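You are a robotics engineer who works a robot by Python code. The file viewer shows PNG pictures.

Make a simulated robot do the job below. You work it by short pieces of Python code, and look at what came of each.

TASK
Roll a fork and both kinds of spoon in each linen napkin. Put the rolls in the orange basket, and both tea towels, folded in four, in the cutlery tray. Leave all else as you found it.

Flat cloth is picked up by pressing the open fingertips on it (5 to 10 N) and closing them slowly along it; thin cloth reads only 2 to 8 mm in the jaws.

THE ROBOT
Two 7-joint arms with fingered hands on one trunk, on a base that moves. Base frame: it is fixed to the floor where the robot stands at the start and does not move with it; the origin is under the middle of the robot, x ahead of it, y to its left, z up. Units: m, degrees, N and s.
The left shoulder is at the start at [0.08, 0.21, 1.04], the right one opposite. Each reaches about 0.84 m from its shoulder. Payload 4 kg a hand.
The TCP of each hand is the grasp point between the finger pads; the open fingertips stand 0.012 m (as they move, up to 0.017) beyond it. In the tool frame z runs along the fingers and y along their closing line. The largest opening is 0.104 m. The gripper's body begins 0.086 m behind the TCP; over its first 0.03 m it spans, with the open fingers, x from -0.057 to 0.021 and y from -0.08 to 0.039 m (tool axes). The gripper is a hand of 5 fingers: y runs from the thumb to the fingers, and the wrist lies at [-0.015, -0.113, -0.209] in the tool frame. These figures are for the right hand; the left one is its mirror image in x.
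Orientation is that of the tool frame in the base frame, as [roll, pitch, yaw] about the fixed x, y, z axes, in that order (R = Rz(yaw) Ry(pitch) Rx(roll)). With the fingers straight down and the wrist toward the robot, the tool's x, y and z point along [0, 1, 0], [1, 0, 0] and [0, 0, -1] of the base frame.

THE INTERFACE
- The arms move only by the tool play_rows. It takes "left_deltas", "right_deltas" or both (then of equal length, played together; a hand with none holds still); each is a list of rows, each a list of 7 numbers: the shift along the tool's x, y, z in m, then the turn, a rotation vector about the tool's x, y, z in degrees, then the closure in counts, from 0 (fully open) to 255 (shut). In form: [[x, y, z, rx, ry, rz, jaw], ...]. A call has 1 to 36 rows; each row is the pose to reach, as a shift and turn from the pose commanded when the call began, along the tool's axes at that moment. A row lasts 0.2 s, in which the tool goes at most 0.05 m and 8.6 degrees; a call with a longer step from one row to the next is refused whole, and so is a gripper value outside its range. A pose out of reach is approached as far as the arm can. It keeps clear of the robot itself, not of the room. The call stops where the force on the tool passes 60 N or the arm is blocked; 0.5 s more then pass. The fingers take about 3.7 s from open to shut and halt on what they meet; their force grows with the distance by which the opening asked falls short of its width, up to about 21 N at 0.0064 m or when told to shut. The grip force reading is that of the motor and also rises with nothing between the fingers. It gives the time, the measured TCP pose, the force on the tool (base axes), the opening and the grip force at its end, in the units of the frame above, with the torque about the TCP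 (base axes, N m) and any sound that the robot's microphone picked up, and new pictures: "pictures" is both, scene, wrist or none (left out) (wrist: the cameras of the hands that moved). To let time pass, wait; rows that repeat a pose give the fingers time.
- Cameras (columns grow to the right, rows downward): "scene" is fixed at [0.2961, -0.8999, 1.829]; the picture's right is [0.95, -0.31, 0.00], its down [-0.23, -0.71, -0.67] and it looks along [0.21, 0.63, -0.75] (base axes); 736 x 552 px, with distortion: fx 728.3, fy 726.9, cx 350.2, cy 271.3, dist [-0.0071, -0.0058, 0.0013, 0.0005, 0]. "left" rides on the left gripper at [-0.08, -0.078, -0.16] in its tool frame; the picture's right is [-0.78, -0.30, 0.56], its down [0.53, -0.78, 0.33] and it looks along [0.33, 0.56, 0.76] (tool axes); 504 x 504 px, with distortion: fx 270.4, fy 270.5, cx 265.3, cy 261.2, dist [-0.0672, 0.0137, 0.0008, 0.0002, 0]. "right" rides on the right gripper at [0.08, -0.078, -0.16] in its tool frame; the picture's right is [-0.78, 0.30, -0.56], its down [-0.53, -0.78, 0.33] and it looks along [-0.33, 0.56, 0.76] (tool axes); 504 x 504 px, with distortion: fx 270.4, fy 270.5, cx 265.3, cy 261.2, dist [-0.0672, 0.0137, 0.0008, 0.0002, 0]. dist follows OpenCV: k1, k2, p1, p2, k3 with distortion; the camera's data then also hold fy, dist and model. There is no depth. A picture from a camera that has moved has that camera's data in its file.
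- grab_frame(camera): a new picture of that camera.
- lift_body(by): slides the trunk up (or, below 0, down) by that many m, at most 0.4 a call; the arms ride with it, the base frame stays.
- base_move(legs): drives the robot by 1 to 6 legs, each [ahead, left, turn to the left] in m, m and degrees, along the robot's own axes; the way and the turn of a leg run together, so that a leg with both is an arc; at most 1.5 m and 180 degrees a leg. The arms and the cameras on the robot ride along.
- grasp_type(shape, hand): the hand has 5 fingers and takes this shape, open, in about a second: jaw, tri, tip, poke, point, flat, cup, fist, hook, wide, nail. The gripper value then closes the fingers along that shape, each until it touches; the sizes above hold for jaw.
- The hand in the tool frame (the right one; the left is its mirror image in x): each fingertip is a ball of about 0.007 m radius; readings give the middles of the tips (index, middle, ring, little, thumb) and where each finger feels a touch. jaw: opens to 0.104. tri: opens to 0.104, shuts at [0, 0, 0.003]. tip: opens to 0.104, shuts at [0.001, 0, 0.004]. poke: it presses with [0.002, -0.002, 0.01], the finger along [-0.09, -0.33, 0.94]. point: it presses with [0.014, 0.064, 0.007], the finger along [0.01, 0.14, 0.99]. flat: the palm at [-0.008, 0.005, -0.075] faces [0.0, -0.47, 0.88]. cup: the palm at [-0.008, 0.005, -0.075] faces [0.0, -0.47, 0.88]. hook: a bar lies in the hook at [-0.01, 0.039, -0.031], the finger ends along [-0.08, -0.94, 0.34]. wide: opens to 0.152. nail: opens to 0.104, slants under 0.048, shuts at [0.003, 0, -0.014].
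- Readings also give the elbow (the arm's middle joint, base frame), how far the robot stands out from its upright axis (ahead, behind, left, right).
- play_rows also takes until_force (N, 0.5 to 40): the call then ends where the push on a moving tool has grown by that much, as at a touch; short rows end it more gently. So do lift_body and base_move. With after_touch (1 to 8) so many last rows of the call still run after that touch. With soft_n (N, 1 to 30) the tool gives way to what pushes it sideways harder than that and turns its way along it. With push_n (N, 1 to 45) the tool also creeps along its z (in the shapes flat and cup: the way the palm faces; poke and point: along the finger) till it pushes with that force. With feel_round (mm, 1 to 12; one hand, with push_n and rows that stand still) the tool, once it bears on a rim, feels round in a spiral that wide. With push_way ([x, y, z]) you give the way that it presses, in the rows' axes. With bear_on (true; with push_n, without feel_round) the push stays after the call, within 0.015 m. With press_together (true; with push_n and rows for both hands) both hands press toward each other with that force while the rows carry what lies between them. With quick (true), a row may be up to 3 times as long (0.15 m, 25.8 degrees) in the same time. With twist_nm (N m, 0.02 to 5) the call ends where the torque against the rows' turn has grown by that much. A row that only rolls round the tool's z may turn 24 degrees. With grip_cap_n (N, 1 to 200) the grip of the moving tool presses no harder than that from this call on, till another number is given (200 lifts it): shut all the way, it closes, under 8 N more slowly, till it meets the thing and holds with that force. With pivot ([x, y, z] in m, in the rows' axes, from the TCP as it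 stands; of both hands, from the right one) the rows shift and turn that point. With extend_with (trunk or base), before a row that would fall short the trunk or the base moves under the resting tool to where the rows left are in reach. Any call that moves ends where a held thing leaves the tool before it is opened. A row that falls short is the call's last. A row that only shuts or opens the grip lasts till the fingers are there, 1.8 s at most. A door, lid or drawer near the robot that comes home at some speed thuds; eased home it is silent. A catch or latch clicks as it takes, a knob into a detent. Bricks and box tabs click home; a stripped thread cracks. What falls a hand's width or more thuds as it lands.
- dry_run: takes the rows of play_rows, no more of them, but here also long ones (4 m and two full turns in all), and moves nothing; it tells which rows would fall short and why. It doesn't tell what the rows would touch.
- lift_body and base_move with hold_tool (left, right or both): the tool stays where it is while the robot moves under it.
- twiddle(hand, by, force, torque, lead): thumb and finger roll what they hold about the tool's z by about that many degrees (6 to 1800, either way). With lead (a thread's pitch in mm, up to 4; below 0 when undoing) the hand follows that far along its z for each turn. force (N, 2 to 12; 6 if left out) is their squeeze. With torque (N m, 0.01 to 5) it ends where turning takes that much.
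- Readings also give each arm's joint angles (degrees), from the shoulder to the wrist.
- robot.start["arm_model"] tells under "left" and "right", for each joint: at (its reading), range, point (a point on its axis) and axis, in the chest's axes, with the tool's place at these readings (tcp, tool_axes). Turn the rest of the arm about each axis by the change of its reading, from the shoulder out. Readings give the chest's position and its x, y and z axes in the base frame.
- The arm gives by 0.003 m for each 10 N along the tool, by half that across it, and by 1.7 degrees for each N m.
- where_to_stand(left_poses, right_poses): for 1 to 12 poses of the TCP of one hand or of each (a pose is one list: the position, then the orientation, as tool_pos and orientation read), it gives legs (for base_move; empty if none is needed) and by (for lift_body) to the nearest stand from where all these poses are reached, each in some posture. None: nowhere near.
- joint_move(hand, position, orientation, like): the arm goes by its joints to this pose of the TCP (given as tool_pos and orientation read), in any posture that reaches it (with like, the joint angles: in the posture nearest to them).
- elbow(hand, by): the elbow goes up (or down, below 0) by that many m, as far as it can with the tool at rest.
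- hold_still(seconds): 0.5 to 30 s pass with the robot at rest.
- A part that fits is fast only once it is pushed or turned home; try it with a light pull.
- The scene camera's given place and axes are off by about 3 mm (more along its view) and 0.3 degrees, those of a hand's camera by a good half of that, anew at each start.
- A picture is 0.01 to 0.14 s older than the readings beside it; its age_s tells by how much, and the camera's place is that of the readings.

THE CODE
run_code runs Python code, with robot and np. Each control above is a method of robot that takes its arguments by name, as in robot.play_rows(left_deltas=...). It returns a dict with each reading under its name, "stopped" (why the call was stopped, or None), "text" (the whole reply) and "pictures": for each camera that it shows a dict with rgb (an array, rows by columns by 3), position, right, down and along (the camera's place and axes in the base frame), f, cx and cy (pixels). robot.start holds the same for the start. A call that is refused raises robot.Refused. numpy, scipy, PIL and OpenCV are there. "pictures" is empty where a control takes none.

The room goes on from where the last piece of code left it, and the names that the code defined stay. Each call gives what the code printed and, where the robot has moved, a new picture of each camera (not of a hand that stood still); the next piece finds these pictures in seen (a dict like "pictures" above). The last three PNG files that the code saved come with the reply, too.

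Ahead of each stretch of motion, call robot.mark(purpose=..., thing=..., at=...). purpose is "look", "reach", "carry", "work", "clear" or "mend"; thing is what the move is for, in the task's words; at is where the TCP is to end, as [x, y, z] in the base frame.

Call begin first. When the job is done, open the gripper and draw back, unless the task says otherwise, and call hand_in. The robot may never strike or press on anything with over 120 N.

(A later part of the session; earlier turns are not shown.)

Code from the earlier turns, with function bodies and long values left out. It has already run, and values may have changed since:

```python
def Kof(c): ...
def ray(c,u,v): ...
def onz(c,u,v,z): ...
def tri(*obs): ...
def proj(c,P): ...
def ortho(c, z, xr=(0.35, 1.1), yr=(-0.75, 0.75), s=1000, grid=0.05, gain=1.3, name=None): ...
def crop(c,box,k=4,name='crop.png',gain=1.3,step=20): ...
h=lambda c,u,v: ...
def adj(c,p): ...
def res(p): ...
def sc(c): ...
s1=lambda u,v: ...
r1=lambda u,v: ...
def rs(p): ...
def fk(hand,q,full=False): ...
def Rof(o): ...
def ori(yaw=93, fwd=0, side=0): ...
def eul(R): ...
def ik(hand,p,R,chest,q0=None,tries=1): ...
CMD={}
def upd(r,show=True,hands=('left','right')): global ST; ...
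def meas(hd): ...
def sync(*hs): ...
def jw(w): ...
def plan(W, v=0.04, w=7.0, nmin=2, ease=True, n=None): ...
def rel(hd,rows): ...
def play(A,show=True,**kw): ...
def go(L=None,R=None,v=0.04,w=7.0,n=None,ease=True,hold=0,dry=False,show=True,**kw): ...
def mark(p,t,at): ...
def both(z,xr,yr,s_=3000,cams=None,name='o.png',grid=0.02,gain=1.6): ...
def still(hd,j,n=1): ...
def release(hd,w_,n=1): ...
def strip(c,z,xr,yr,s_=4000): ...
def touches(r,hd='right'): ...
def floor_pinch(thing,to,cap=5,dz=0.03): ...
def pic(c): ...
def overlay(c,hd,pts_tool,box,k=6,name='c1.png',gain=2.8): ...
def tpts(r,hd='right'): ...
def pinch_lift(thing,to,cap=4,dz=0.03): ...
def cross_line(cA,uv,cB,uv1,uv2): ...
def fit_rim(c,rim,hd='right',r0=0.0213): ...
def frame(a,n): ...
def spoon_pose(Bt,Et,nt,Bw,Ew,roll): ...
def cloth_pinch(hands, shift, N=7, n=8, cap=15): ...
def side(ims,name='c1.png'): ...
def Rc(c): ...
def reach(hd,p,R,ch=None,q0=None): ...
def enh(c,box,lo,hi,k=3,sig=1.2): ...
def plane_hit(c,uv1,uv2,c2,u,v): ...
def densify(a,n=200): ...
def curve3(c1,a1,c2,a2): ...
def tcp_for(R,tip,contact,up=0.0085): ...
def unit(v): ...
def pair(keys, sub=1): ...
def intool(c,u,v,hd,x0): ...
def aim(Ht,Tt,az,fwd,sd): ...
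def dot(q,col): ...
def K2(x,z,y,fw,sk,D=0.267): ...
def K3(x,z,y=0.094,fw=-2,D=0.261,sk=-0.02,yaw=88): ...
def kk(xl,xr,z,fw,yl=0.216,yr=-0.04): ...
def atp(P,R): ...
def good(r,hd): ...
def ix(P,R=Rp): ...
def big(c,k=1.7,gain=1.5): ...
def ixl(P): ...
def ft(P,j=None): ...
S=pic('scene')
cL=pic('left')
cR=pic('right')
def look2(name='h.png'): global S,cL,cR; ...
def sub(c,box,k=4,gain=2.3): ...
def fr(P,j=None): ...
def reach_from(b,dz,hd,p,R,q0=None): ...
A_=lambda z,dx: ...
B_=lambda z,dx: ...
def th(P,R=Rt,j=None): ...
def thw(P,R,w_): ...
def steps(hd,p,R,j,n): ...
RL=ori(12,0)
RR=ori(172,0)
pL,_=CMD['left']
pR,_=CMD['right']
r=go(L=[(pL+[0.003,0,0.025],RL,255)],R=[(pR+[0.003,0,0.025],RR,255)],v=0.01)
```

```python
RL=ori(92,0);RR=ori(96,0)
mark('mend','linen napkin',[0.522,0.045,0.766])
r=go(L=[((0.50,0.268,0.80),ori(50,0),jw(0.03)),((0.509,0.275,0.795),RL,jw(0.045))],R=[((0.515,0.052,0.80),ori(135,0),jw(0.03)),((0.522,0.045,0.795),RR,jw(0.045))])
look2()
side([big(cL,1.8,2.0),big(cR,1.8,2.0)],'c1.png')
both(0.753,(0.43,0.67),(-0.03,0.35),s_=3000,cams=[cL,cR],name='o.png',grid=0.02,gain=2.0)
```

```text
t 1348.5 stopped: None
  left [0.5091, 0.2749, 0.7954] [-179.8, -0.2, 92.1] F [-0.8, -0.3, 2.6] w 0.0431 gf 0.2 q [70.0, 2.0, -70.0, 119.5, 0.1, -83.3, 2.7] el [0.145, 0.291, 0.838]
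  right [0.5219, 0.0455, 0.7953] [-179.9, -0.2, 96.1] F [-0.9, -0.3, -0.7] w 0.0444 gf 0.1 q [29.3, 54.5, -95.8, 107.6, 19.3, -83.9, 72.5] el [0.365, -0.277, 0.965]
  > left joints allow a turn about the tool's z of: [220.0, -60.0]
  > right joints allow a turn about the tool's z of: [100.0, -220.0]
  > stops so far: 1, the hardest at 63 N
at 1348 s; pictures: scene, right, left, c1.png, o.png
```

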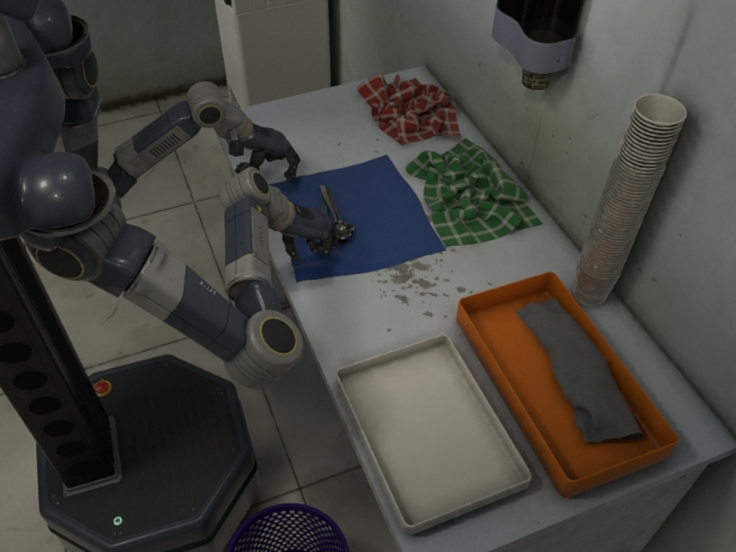

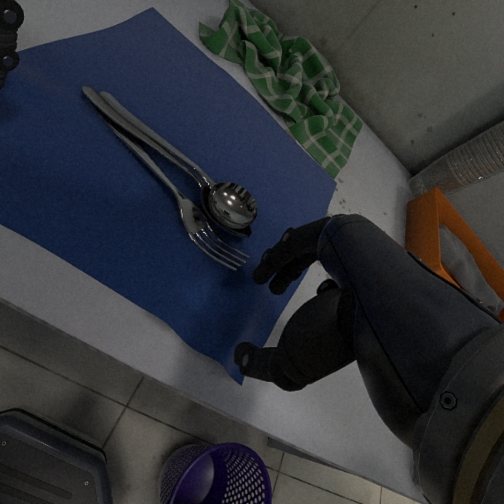

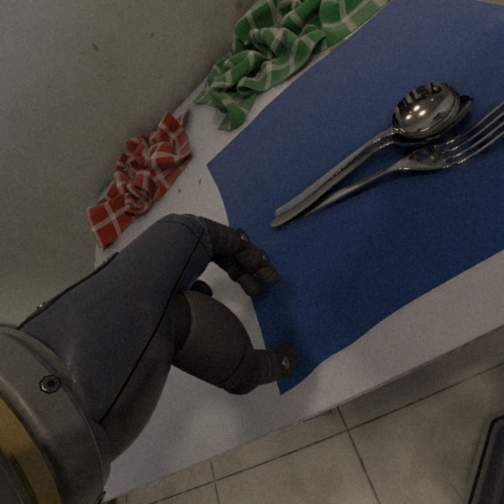

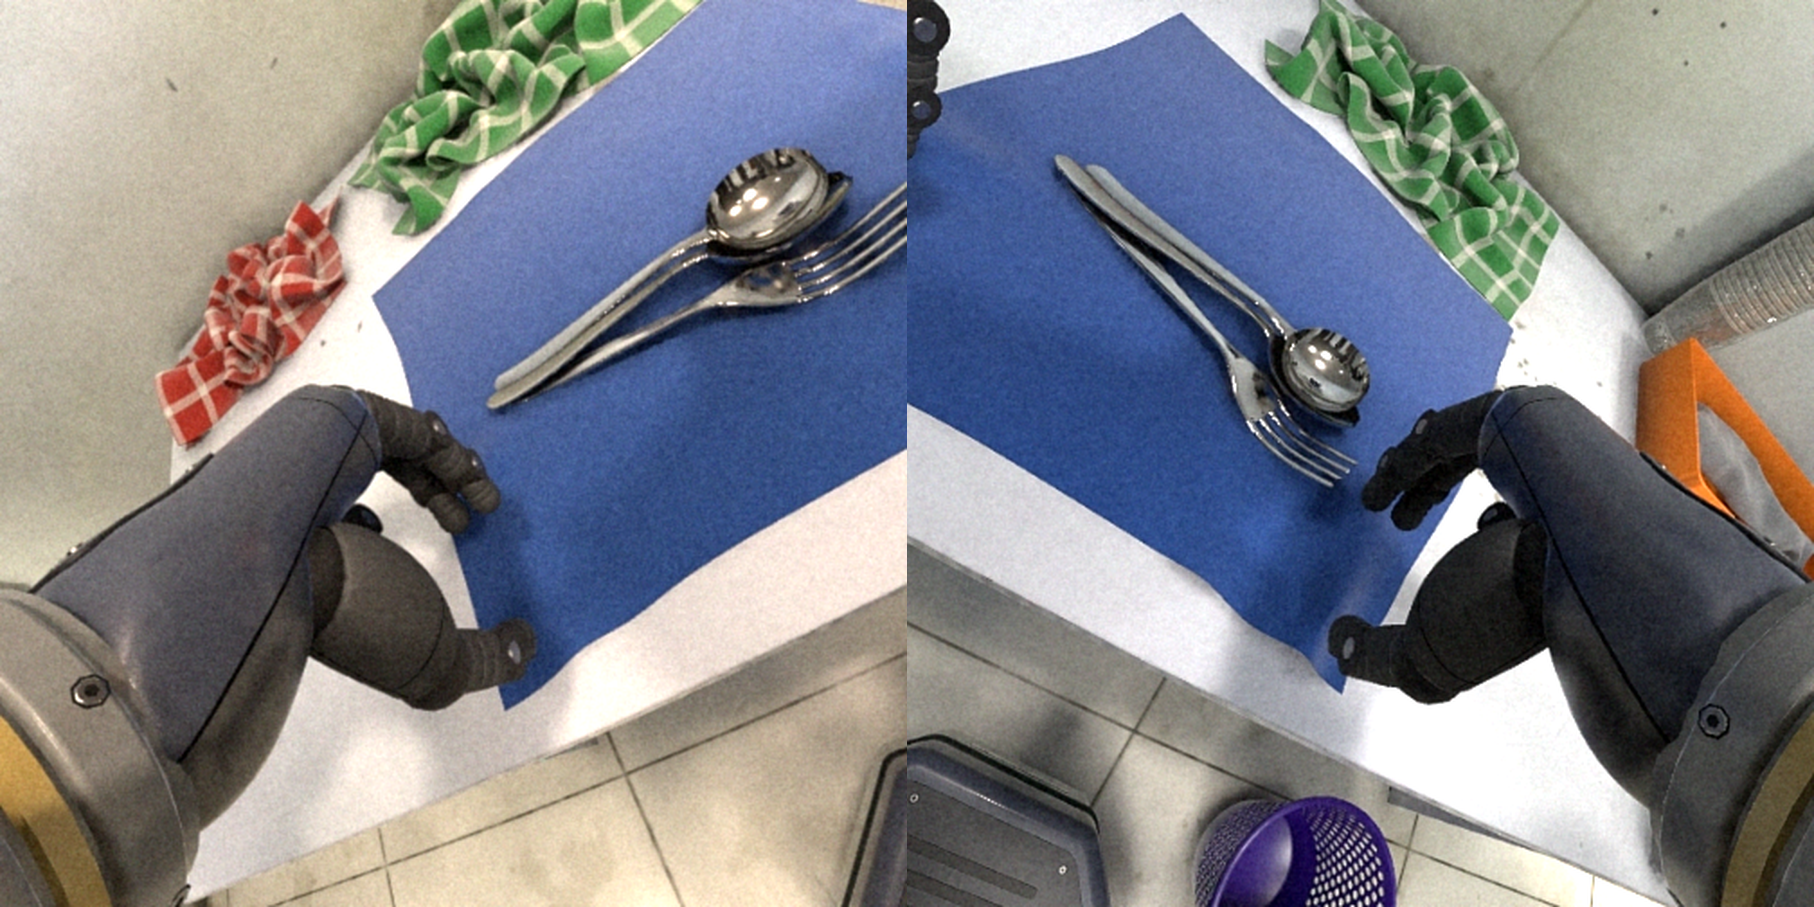

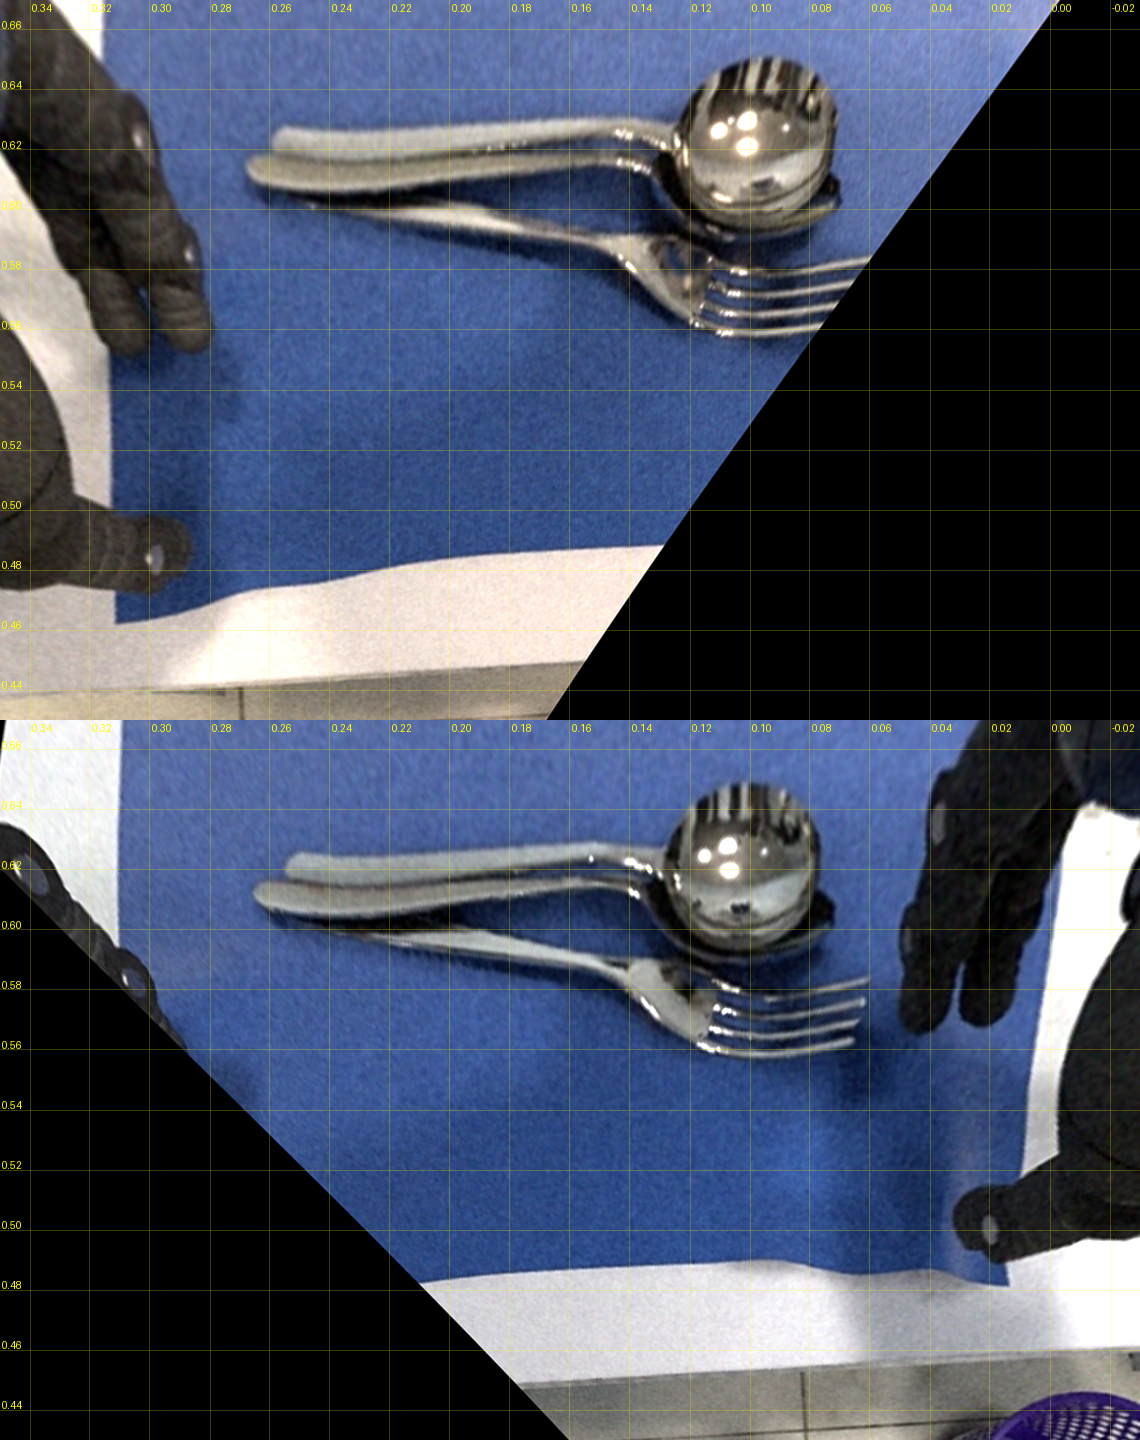

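```python
RL=ori(96,0);RR=ori(92,0)
r=go(L=[((0.509,0.270,0.766),RL,None)],R=[((0.5215,0.048,0.766),RR,None)],v=0.02,show=False)
mark('work','linen napkin',[0.60,0.05,0.79])
r=cloth_pinch(['left','right'],{'left':RL.apply([0,0.0225,0]),'right':RR.apply([0,0.0225,0])},N=10,n=11,cap=16)
print(good(r,'left'),good(r,'right'))
look2()
side([big(cL,1.8,2.0),big(cR,1.8,2.0)],'c1.png')
crop(S,(220,130,450,310),5,'a.png',2.0,10)
```

```text
t 1350.9 stopped: None
  left [0.5082, 0.2697, 0.7623] [179.7, 0.1, 96.1] F [0.9, -1.6, 12.4] w 0.0444 gf 0.1 q [73.2, -11.4, -67.9, 115.6, -8.8, -73.7, -3.6] el [0.124, 0.223, 0.846]
  right [0.5221, 0.0479, 0.7622] [-179.9, -0.2, 92.2] F [-0.5, -1.0, 13.8] w 0.044 gf 0.1 q [28.3, 50.4, -98.4, 102.8, 13.9, -82.3, 76.7] el [0.356, -0.267, 0.949]
  > left_mean force: [0.24, -0.89, 8.04]
  > right_mean force: [0.13, -0.66, 8.35]
  > right_touch: [-, -, -, -, [0.0026, -0.0339, 0.0119]]
  > left joints allow a turn about the tool's z of: [230.0, -80.0]
  > right joints allow a turn about the tool's z of: [50.0, -60.0]
  > stops so far: 1, the hardest at 63 N
t 1354.3 stopped: None
  left [0.5307, 0.2712, 0.762] [179.5, 0.2, 96.1] F [-2.6, -1.0, 10.7] w 0.0 gf 15.7 q [73.1, 2.7, -76.1, 111.6, -3.4, -75.3, 9.9] el [0.145, 0.295, 0.838]
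  right [0.5444, 0.0485, 0.761] [179.6, -0.3, 92.1] F [-2.7, -1.4, 10.7] w 0.0066 gf 16.3 q [27.0, 51.2, -96.0, 99.0, 15.1, -79.6, 74.8] el [0.361, -0.263, 0.952]
  > left_mean force: [-0.41, 0.19, 11.18]
  > right_mean force: [-3.41, -1.43, 10.86]
  > left joints allow a turn about the tool's z of: [220.0, -70.0]
  > right joints allow a turn about the tool's z of: [60.0, -60.0]
  > stops so far: 1, the hardest at 63 N
left [[-0.0101, 0.0031, 0.0045], [0.0082, 0.001, 0.0036], [0.0245, -0.0072, -0.0584], [0.036, -0.0077, -0.0634], [-0.0009, -0.0007, 0.0027]]
right [[0.0081, 0.0099, 0.0028], [-0.008, 0.0073, 0.0015], [-0.025, -0.0052, -0.0659], [-0.037, -0.0057, -0.0703], [0.0013, -0.0043, 0.0012]]
(0.0093, 0.0101) (0.0149, 0.0158)
at 1354 s; pictures: scene, right, left, c1.png, a.png
```

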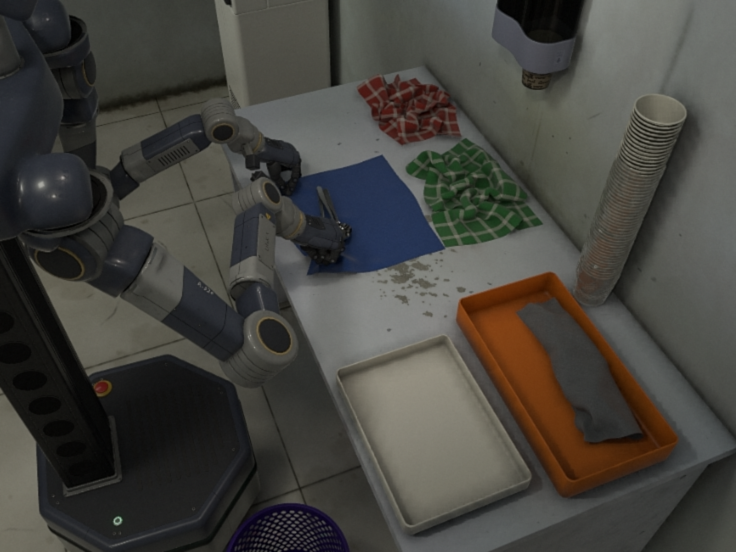

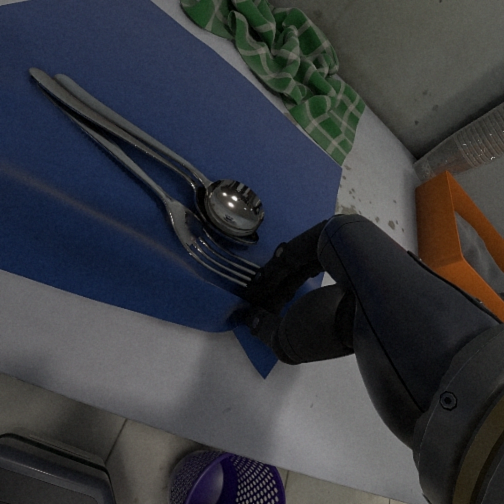

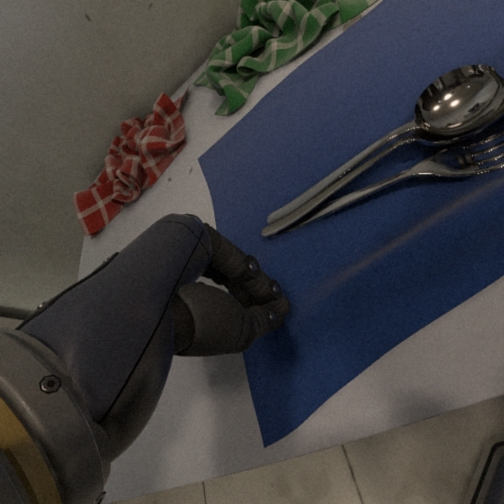

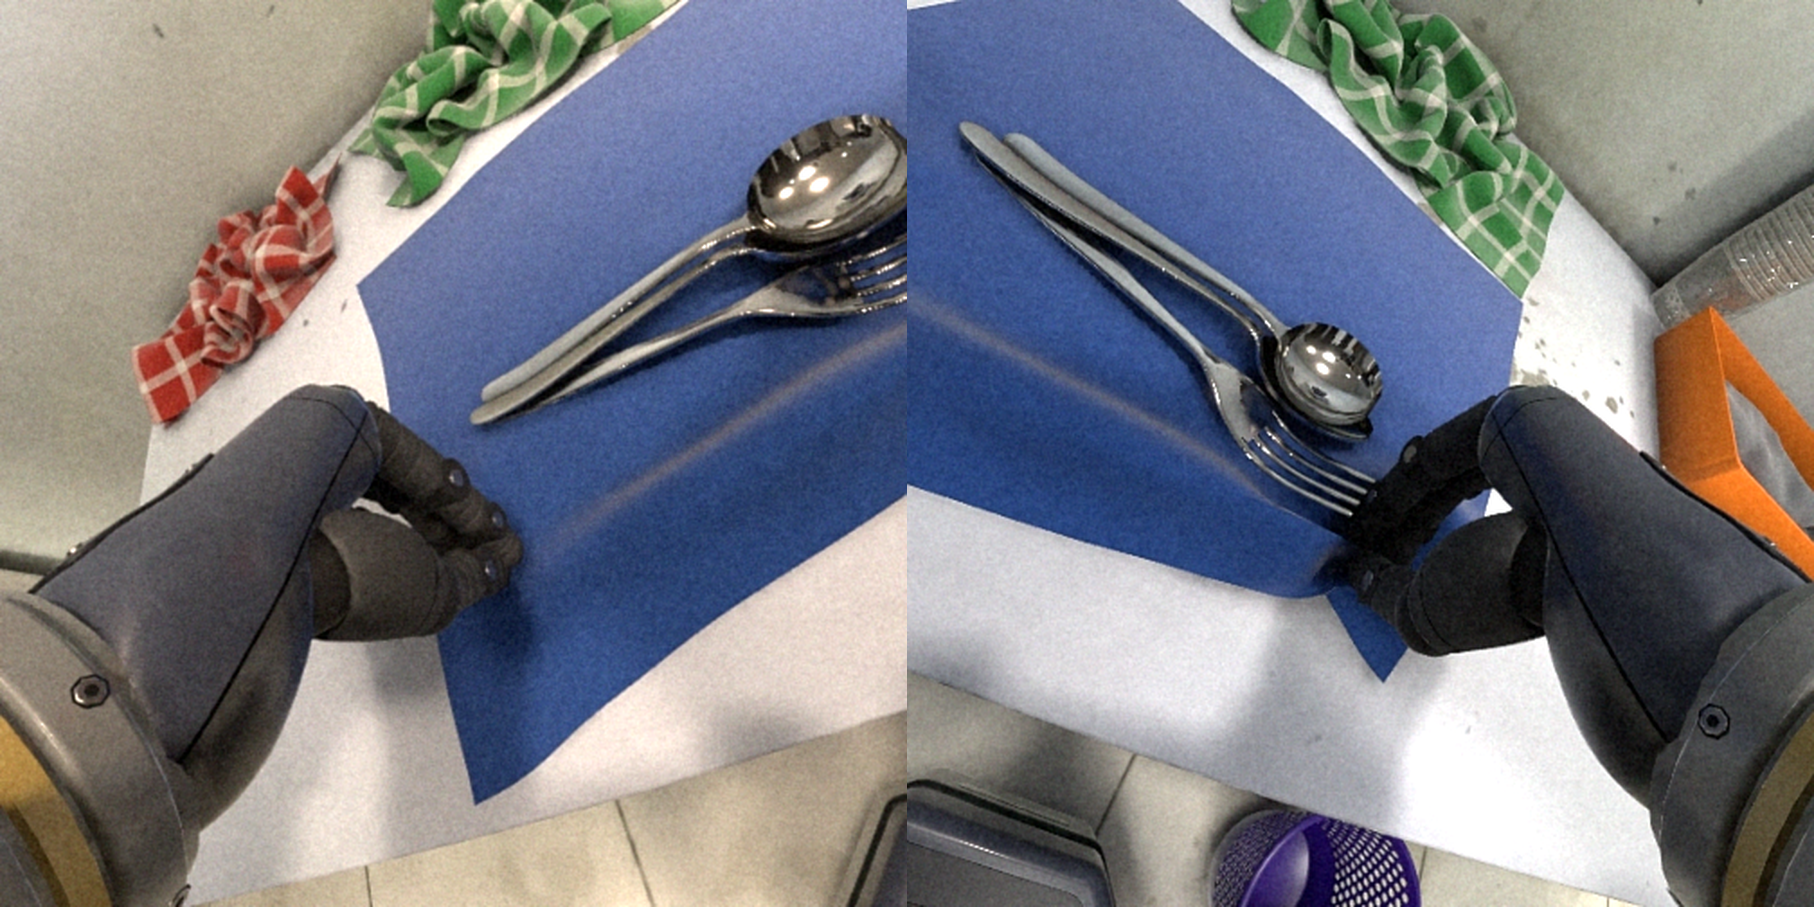

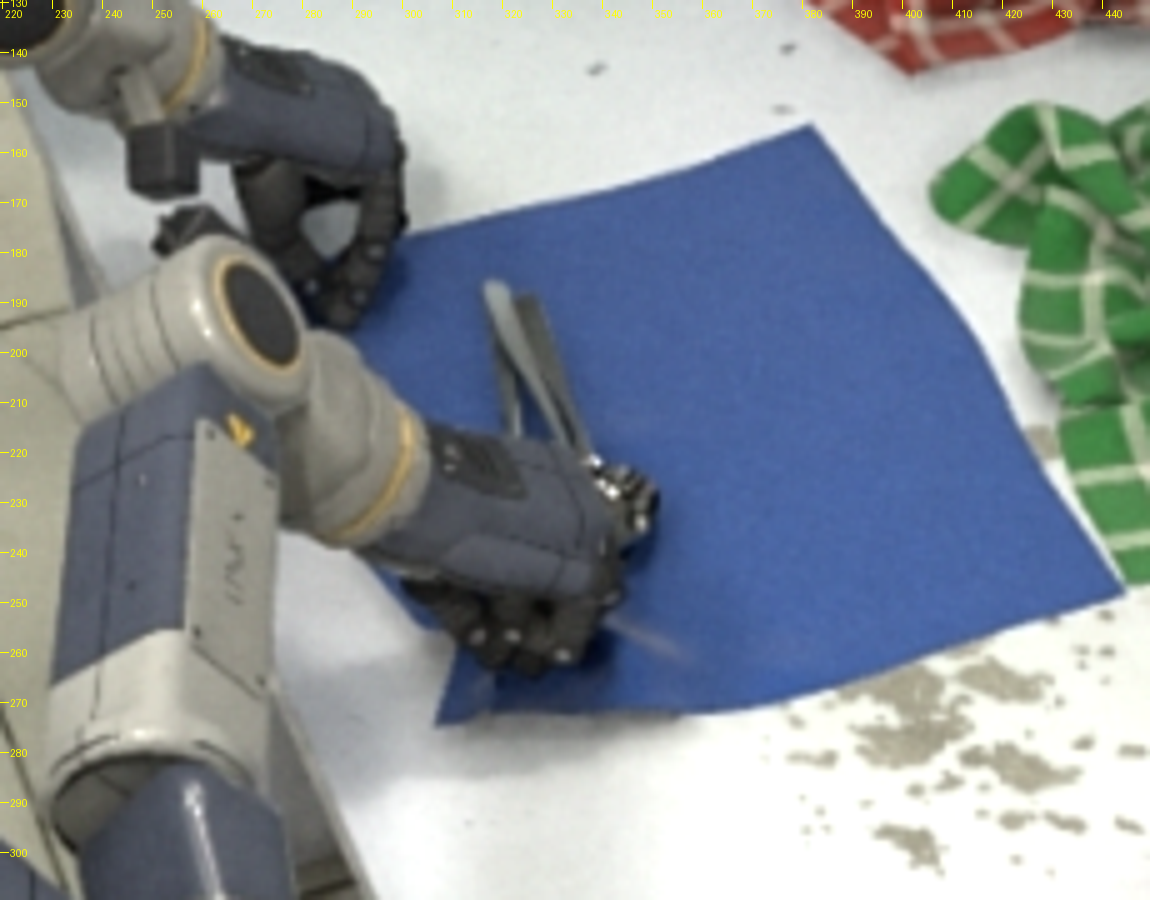

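```python
both(0.753,(0.43,0.67),(-0.03,0.35),s_=3600,cams=[cL,cR],name='o.png',grid=0.02,gain=2.2)
```

```text
at 1354 s; pictures: o.png
```

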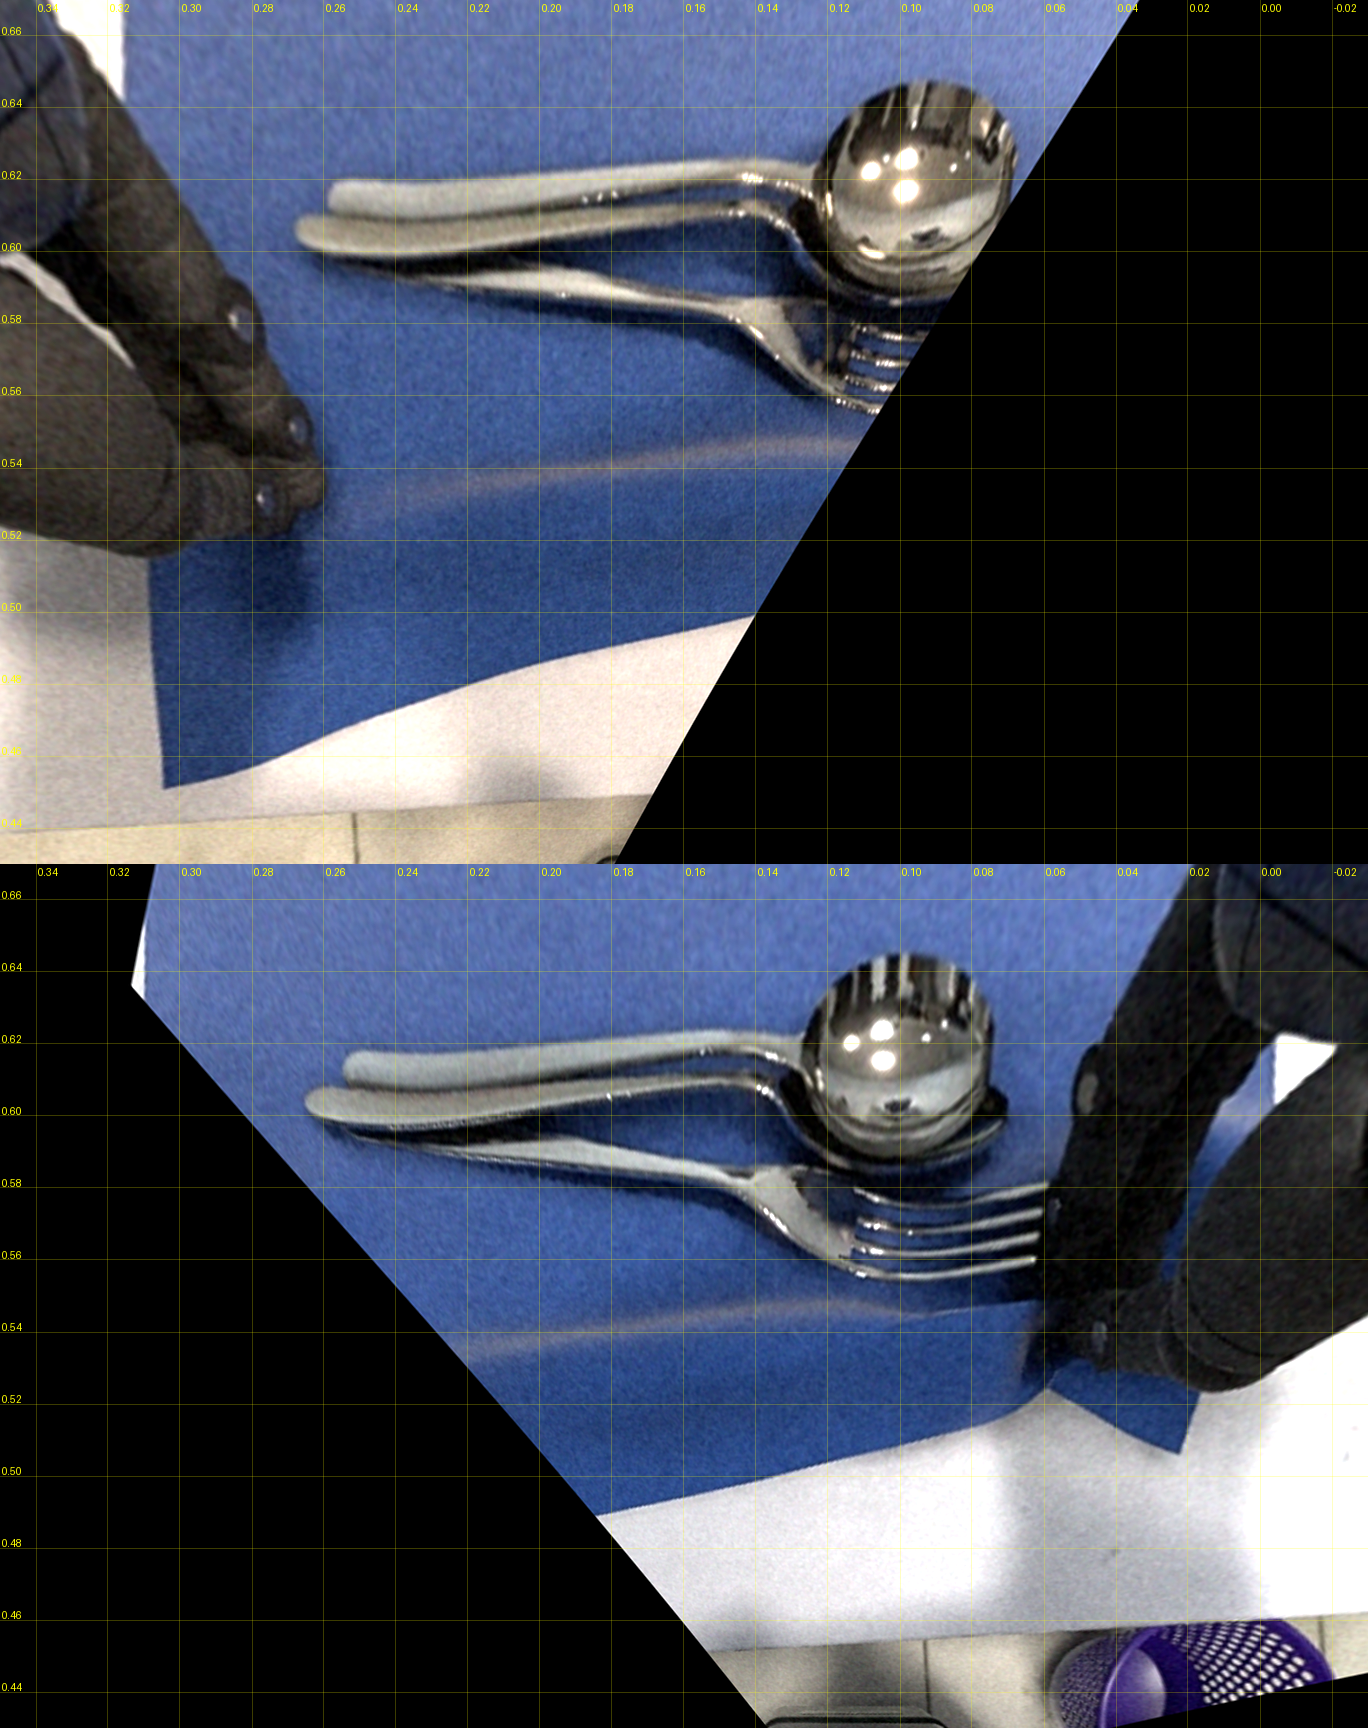

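```python
mark('mend','linen napkin',[0.495,0.275,0.766])
RL=ori(96,3)
p,R=CMD['left']
r=go(L=[(p+[0,0,0.012],R,255)],v=0.01,show=False);sync('left')
pT=thw((0.4665,0.271,0.7615),RL,0.047);print(pT[0])
r=go(L=[((0.51,0.273,0.785),RL,jw(0.035)),(pT[0]+[0,0,0.012],RL,jw(0.047)),pT],v=0.008,show=False)
r=cloth_pinch(['left'],{'left':RL.apply([0,0.0235,0])},N=10,n=11,cap=16)
print(good(r,'left'),good(r,'right'))
look2()
side([big(cL,1.8,2.0),big(cR,1.8,2.0)],'c1.png')
```

```text
[0.4966352  0.27416734 0.76609214]
t 1359.2 stopped: None
  left [0.4966, 0.2746, 0.7636] [177.3, 0.0, 95.6] F [-0.5, -0.7, 11.2] w 0.0464 gf 0.1 q [70.7, -19.4, -59.1, 118.6, -8.6, -68.9, -13.1] el [0.109, 0.184, 0.858]
  > left_mean force: [-0.64, -0.6, 8.55]
  > right_mean force: [-1.36, -1.49, 11.18]
  > left joints allow a turn about the tool's z of: [240.0, -90.0]
  > stops so far: 1, the hardest at 63 N
t 1362.5 stopped: None
  left [0.5204, 0.2771, 0.7616] [176.9, 0.1, 95.6] F [0.1, -0.9, 8.5] w 0.0092 gf 16.5 q [74.0, -11.5, -66.6, 114.5, -7.0, -69.6, -5.9] el [0.125, 0.221, 0.845]
  > left_mean force: [-1.45, -0.77, 10.18]
  > right_mean force: [-1.32, -1.57, 11.18]
  > left joints allow a turn about the tool's z of: [230.0, -80.0]
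  > stops so far: 1, the hardest at 63 N
left [[-0.0083, 0.0102, 0.0042], [0.0087, 0.0083, 0.0024], [0.0252, -0.0052, -0.0659], [0.0374, -0.0053, -0.0713], [-0.0026, -0.0055, -0.0001]]
(0.0172, 0.0172) (0.0138, 0.0143)
at 1363 s; pictures: scene, left, c1.png
```

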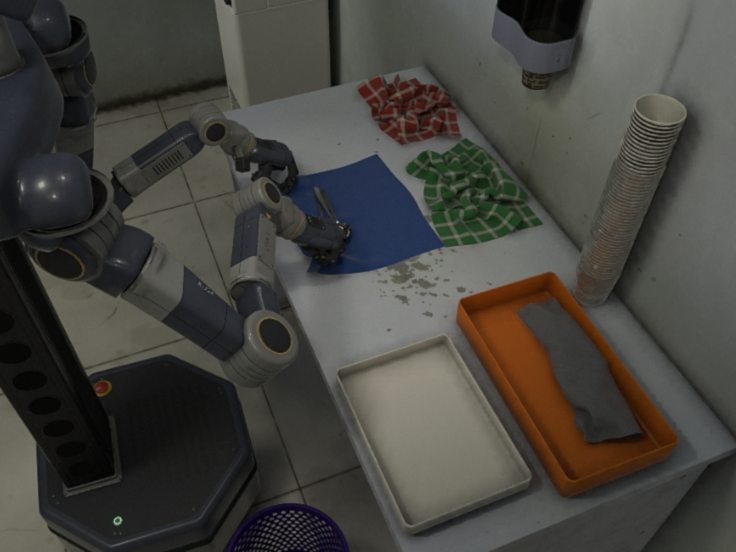

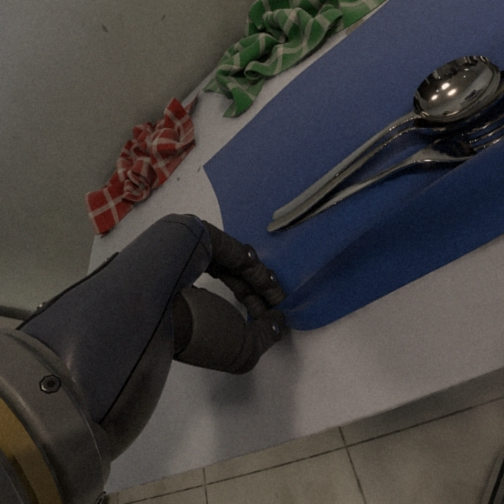

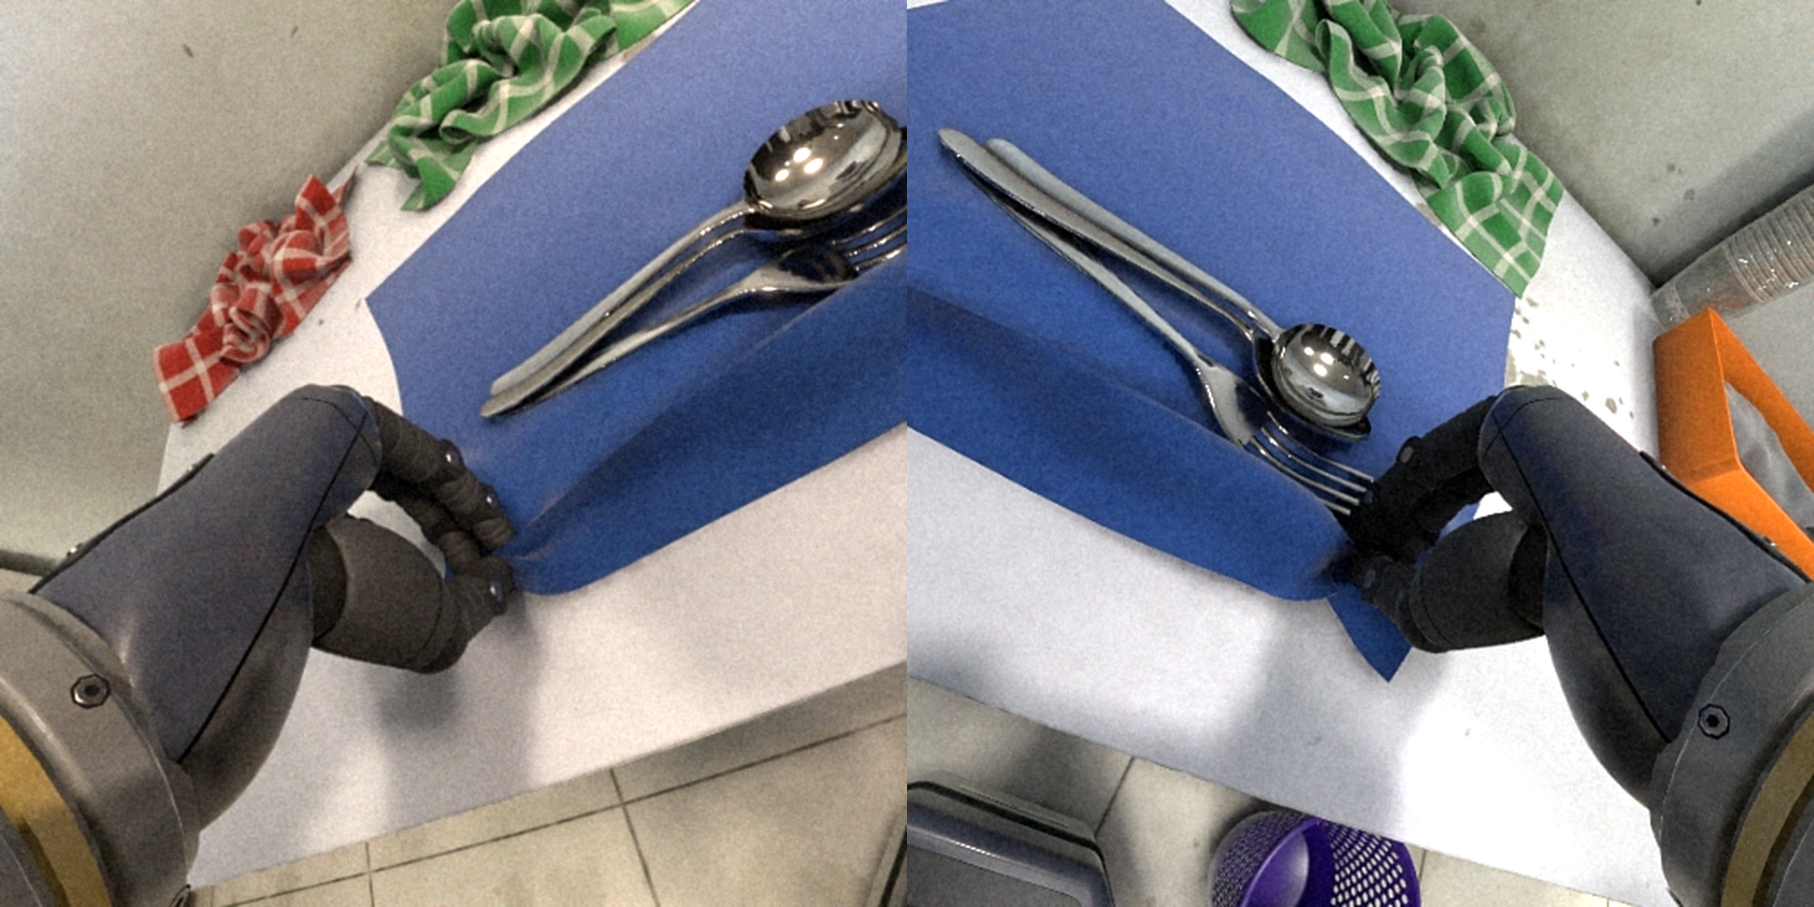

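```python
mark('work','linen napkin',[0.60,0.05,0.795])
sync()
pL,RL=CMD['left'];pR,RR=CMD['right']
r=go(L=[(pL+[0.004,-0.001,0.012],RL,255),((0.545,0.274,0.792),ori(92,3),255),((0.568,0.273,0.798),ori(88,3),255)],R=[(pR+[0.002,0.001,0.012],RR,255),((0.556,0.050,0.790),ori(93,2),255),((0.574,0.051,0.798),ori(94,3),255)],v=0.009);sync()
print(good(r,'left'),good(r,'right'))
look2()
side([big(cL,1.8,2.0),big(cR,1.8,2.0)],'c1.png')
crop(S,(220,130,450,310),5,'a.png',2.0,10)
```

```text
t 1365.2 stopped: None
  left [0.5685, 0.2734, 0.7944] [177.1, -0.3, 88.2] F [-0.4, -0.3, 0.5] w 0.0051 gf 15.8 q [61.6, 21.9, -71.6, 109.4, 11.5, -76.3, 15.7] el [0.195, 0.383, 0.856]
  right [0.5727, 0.0514, 0.7926] [177.4, 0.2, 94.0] F [-1.0, 0.5, -1.0] w 0.002 gf 15.4 q [25.1, 55.7, -91.8, 98.5, 18.4, -79.5, 71.3] el [0.377, -0.262, 0.969]
  > left joints allow a turn about the tool's z of: [210.0, -70.0]
  > right joints allow a turn about the tool's z of: [120.0, -210.0]
  > stops so far: 1, the hardest at 63 N
(0.0162, 0.0162) (0.0105, 0.0145)
at 1365 s; pictures: scene, right, left, c1.png, a.png
```

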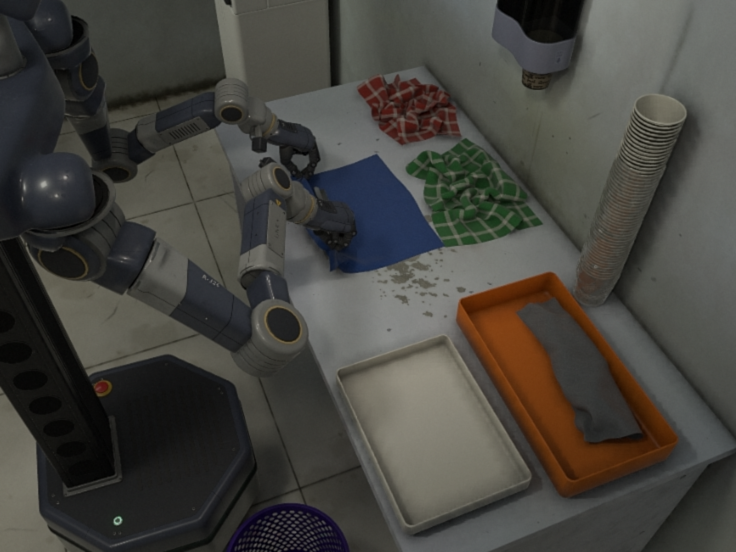

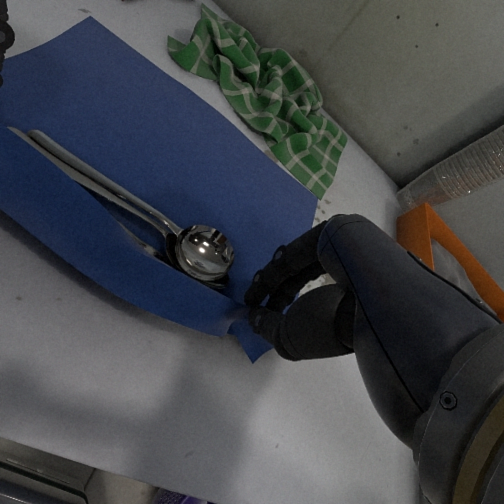

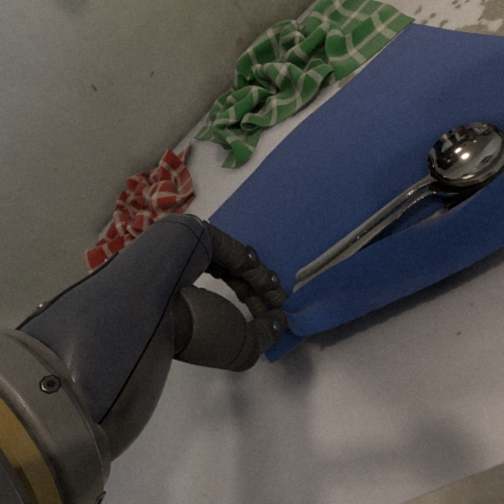

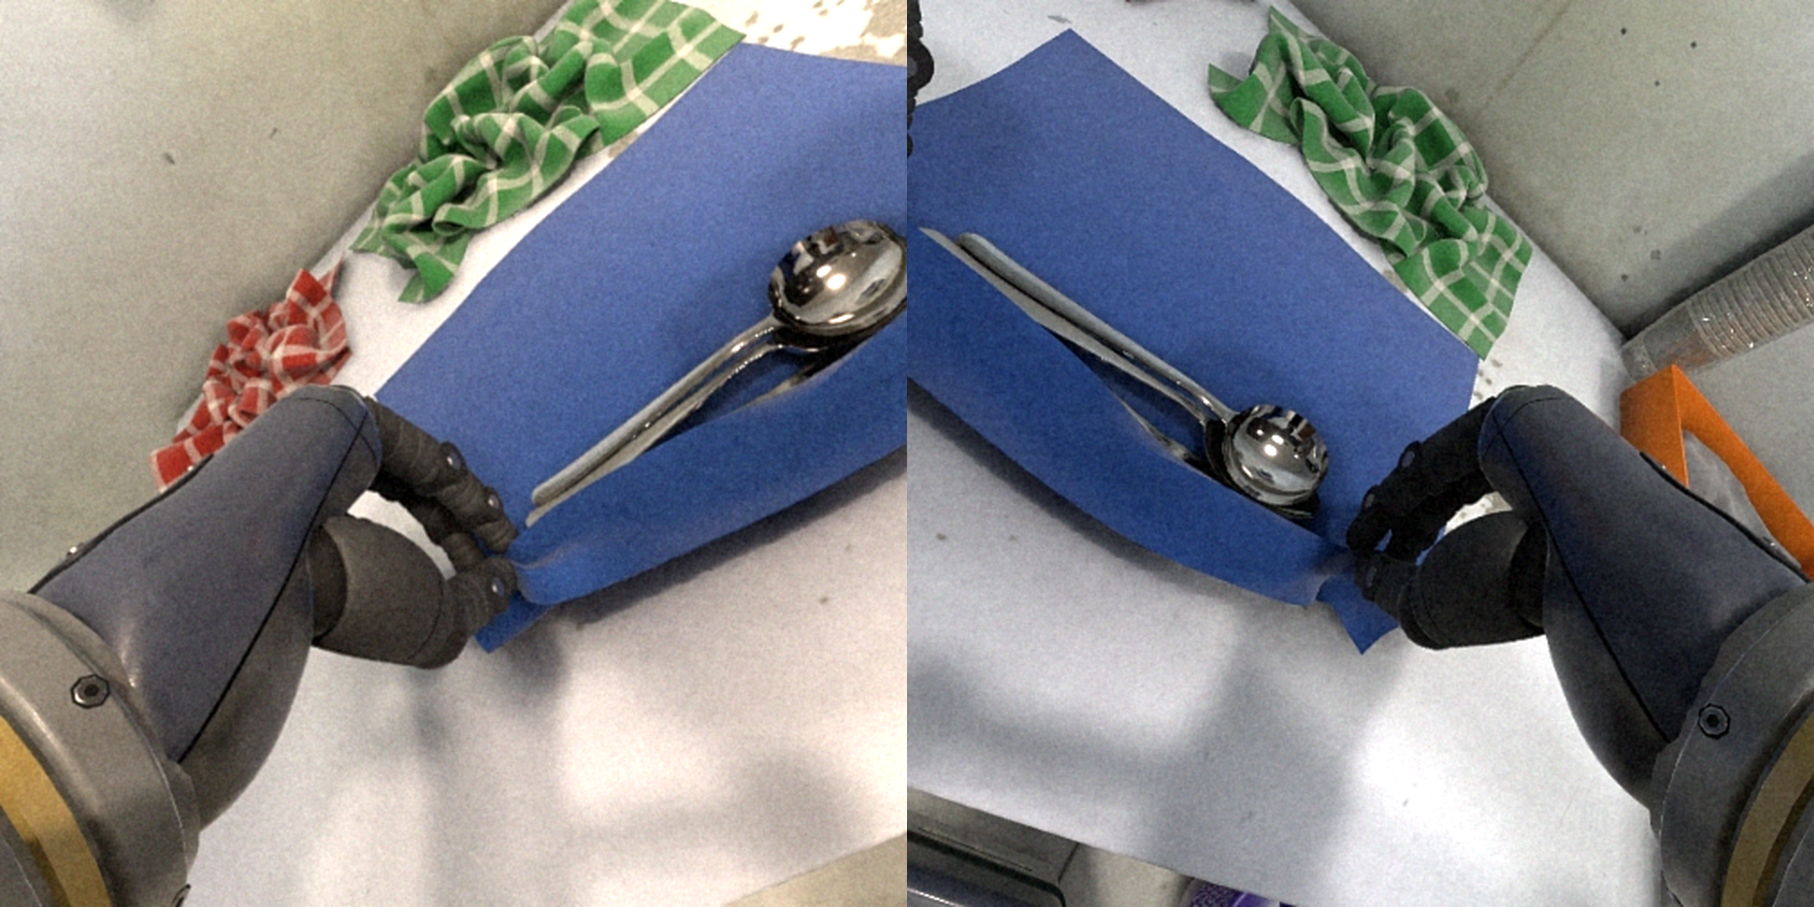

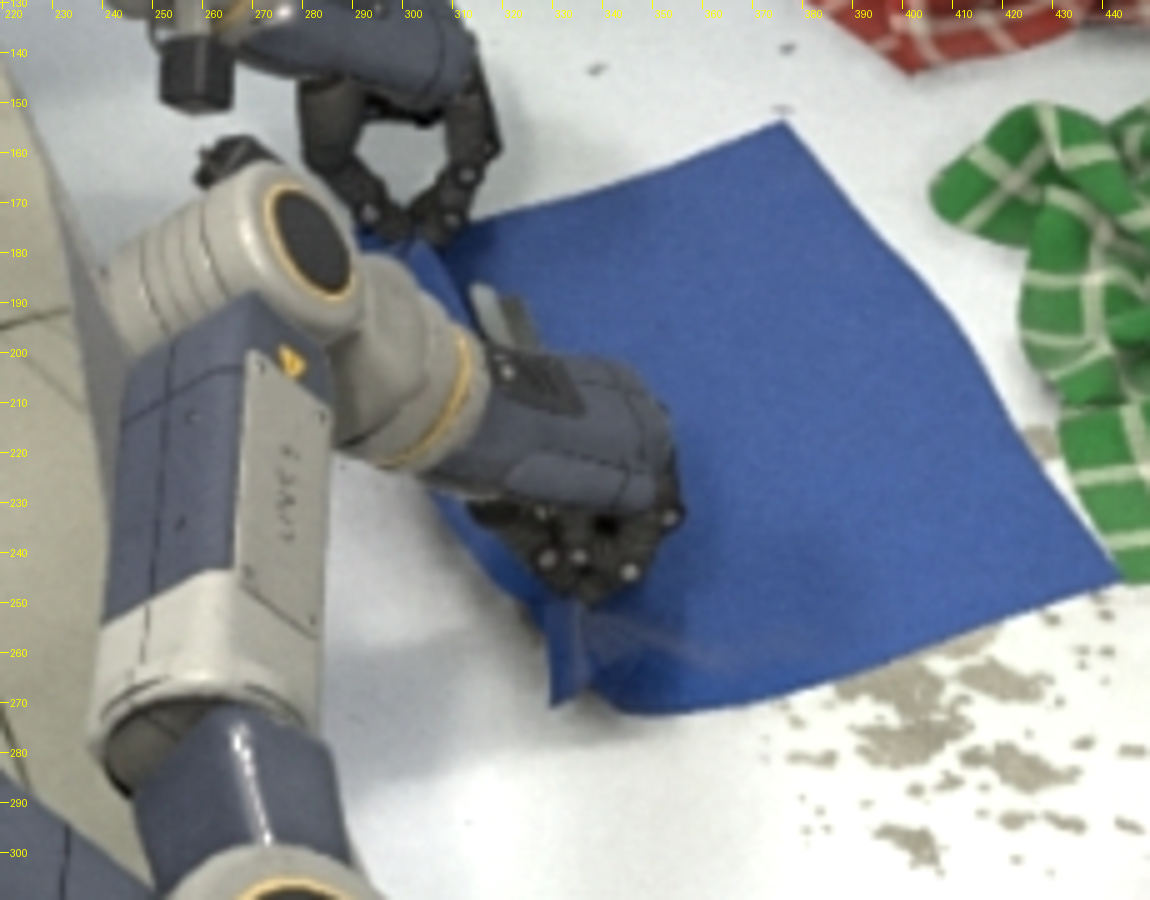

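```python
r=go(L=[((0.590,0.273,0.797),ori(86,3),255),((0.610,0.272,0.791),ori(85,3),255)],R=[((0.593,0.051,0.799),ori(94,3),255),((0.611,0.051,0.796),ori(95,3),255)],v=0.007);sync()
print(good(r,'left'),good(r,'right'))
look2()
side([big(cL,1.8,2.0),big(cR,1.8,2.0)],'c1.png')
crop(S,(220,130,450,310),5,'a.png',2.0,10)
```

```text
t 1369.7 stopped: None
  left [0.61, 0.272, 0.7905] [176.7, 0.1, 85.2] F [-0.1, 0.0, 1.4] w 0.0051 gf 15.1 q [53.3, 29.7, -66.5, 100.3, 17.9, -71.6, 16.2] el [0.231, 0.406, 0.873]
  right [0.6111, 0.0507, 0.7957] [177.1, 0.0, 95.0] F [-0.6, 0.8, -0.9] w 0.002 gf 15.9 q [23.3, 57.7, -88.1, 91.7, 21.5, -74.5, 66.4] el [0.385, -0.258, 0.976]
  > left joints allow a turn about the tool's z of: [190.0, -80.0]
  > right joints allow a turn about the tool's z of: [150.0, -170.0]
  > stops so far: 1, the hardest at 63 N
(0.0162, 0.0162) (0.0105, 0.0145)
at 1370 s; pictures: scene, right, left, c1.png, a.png
```

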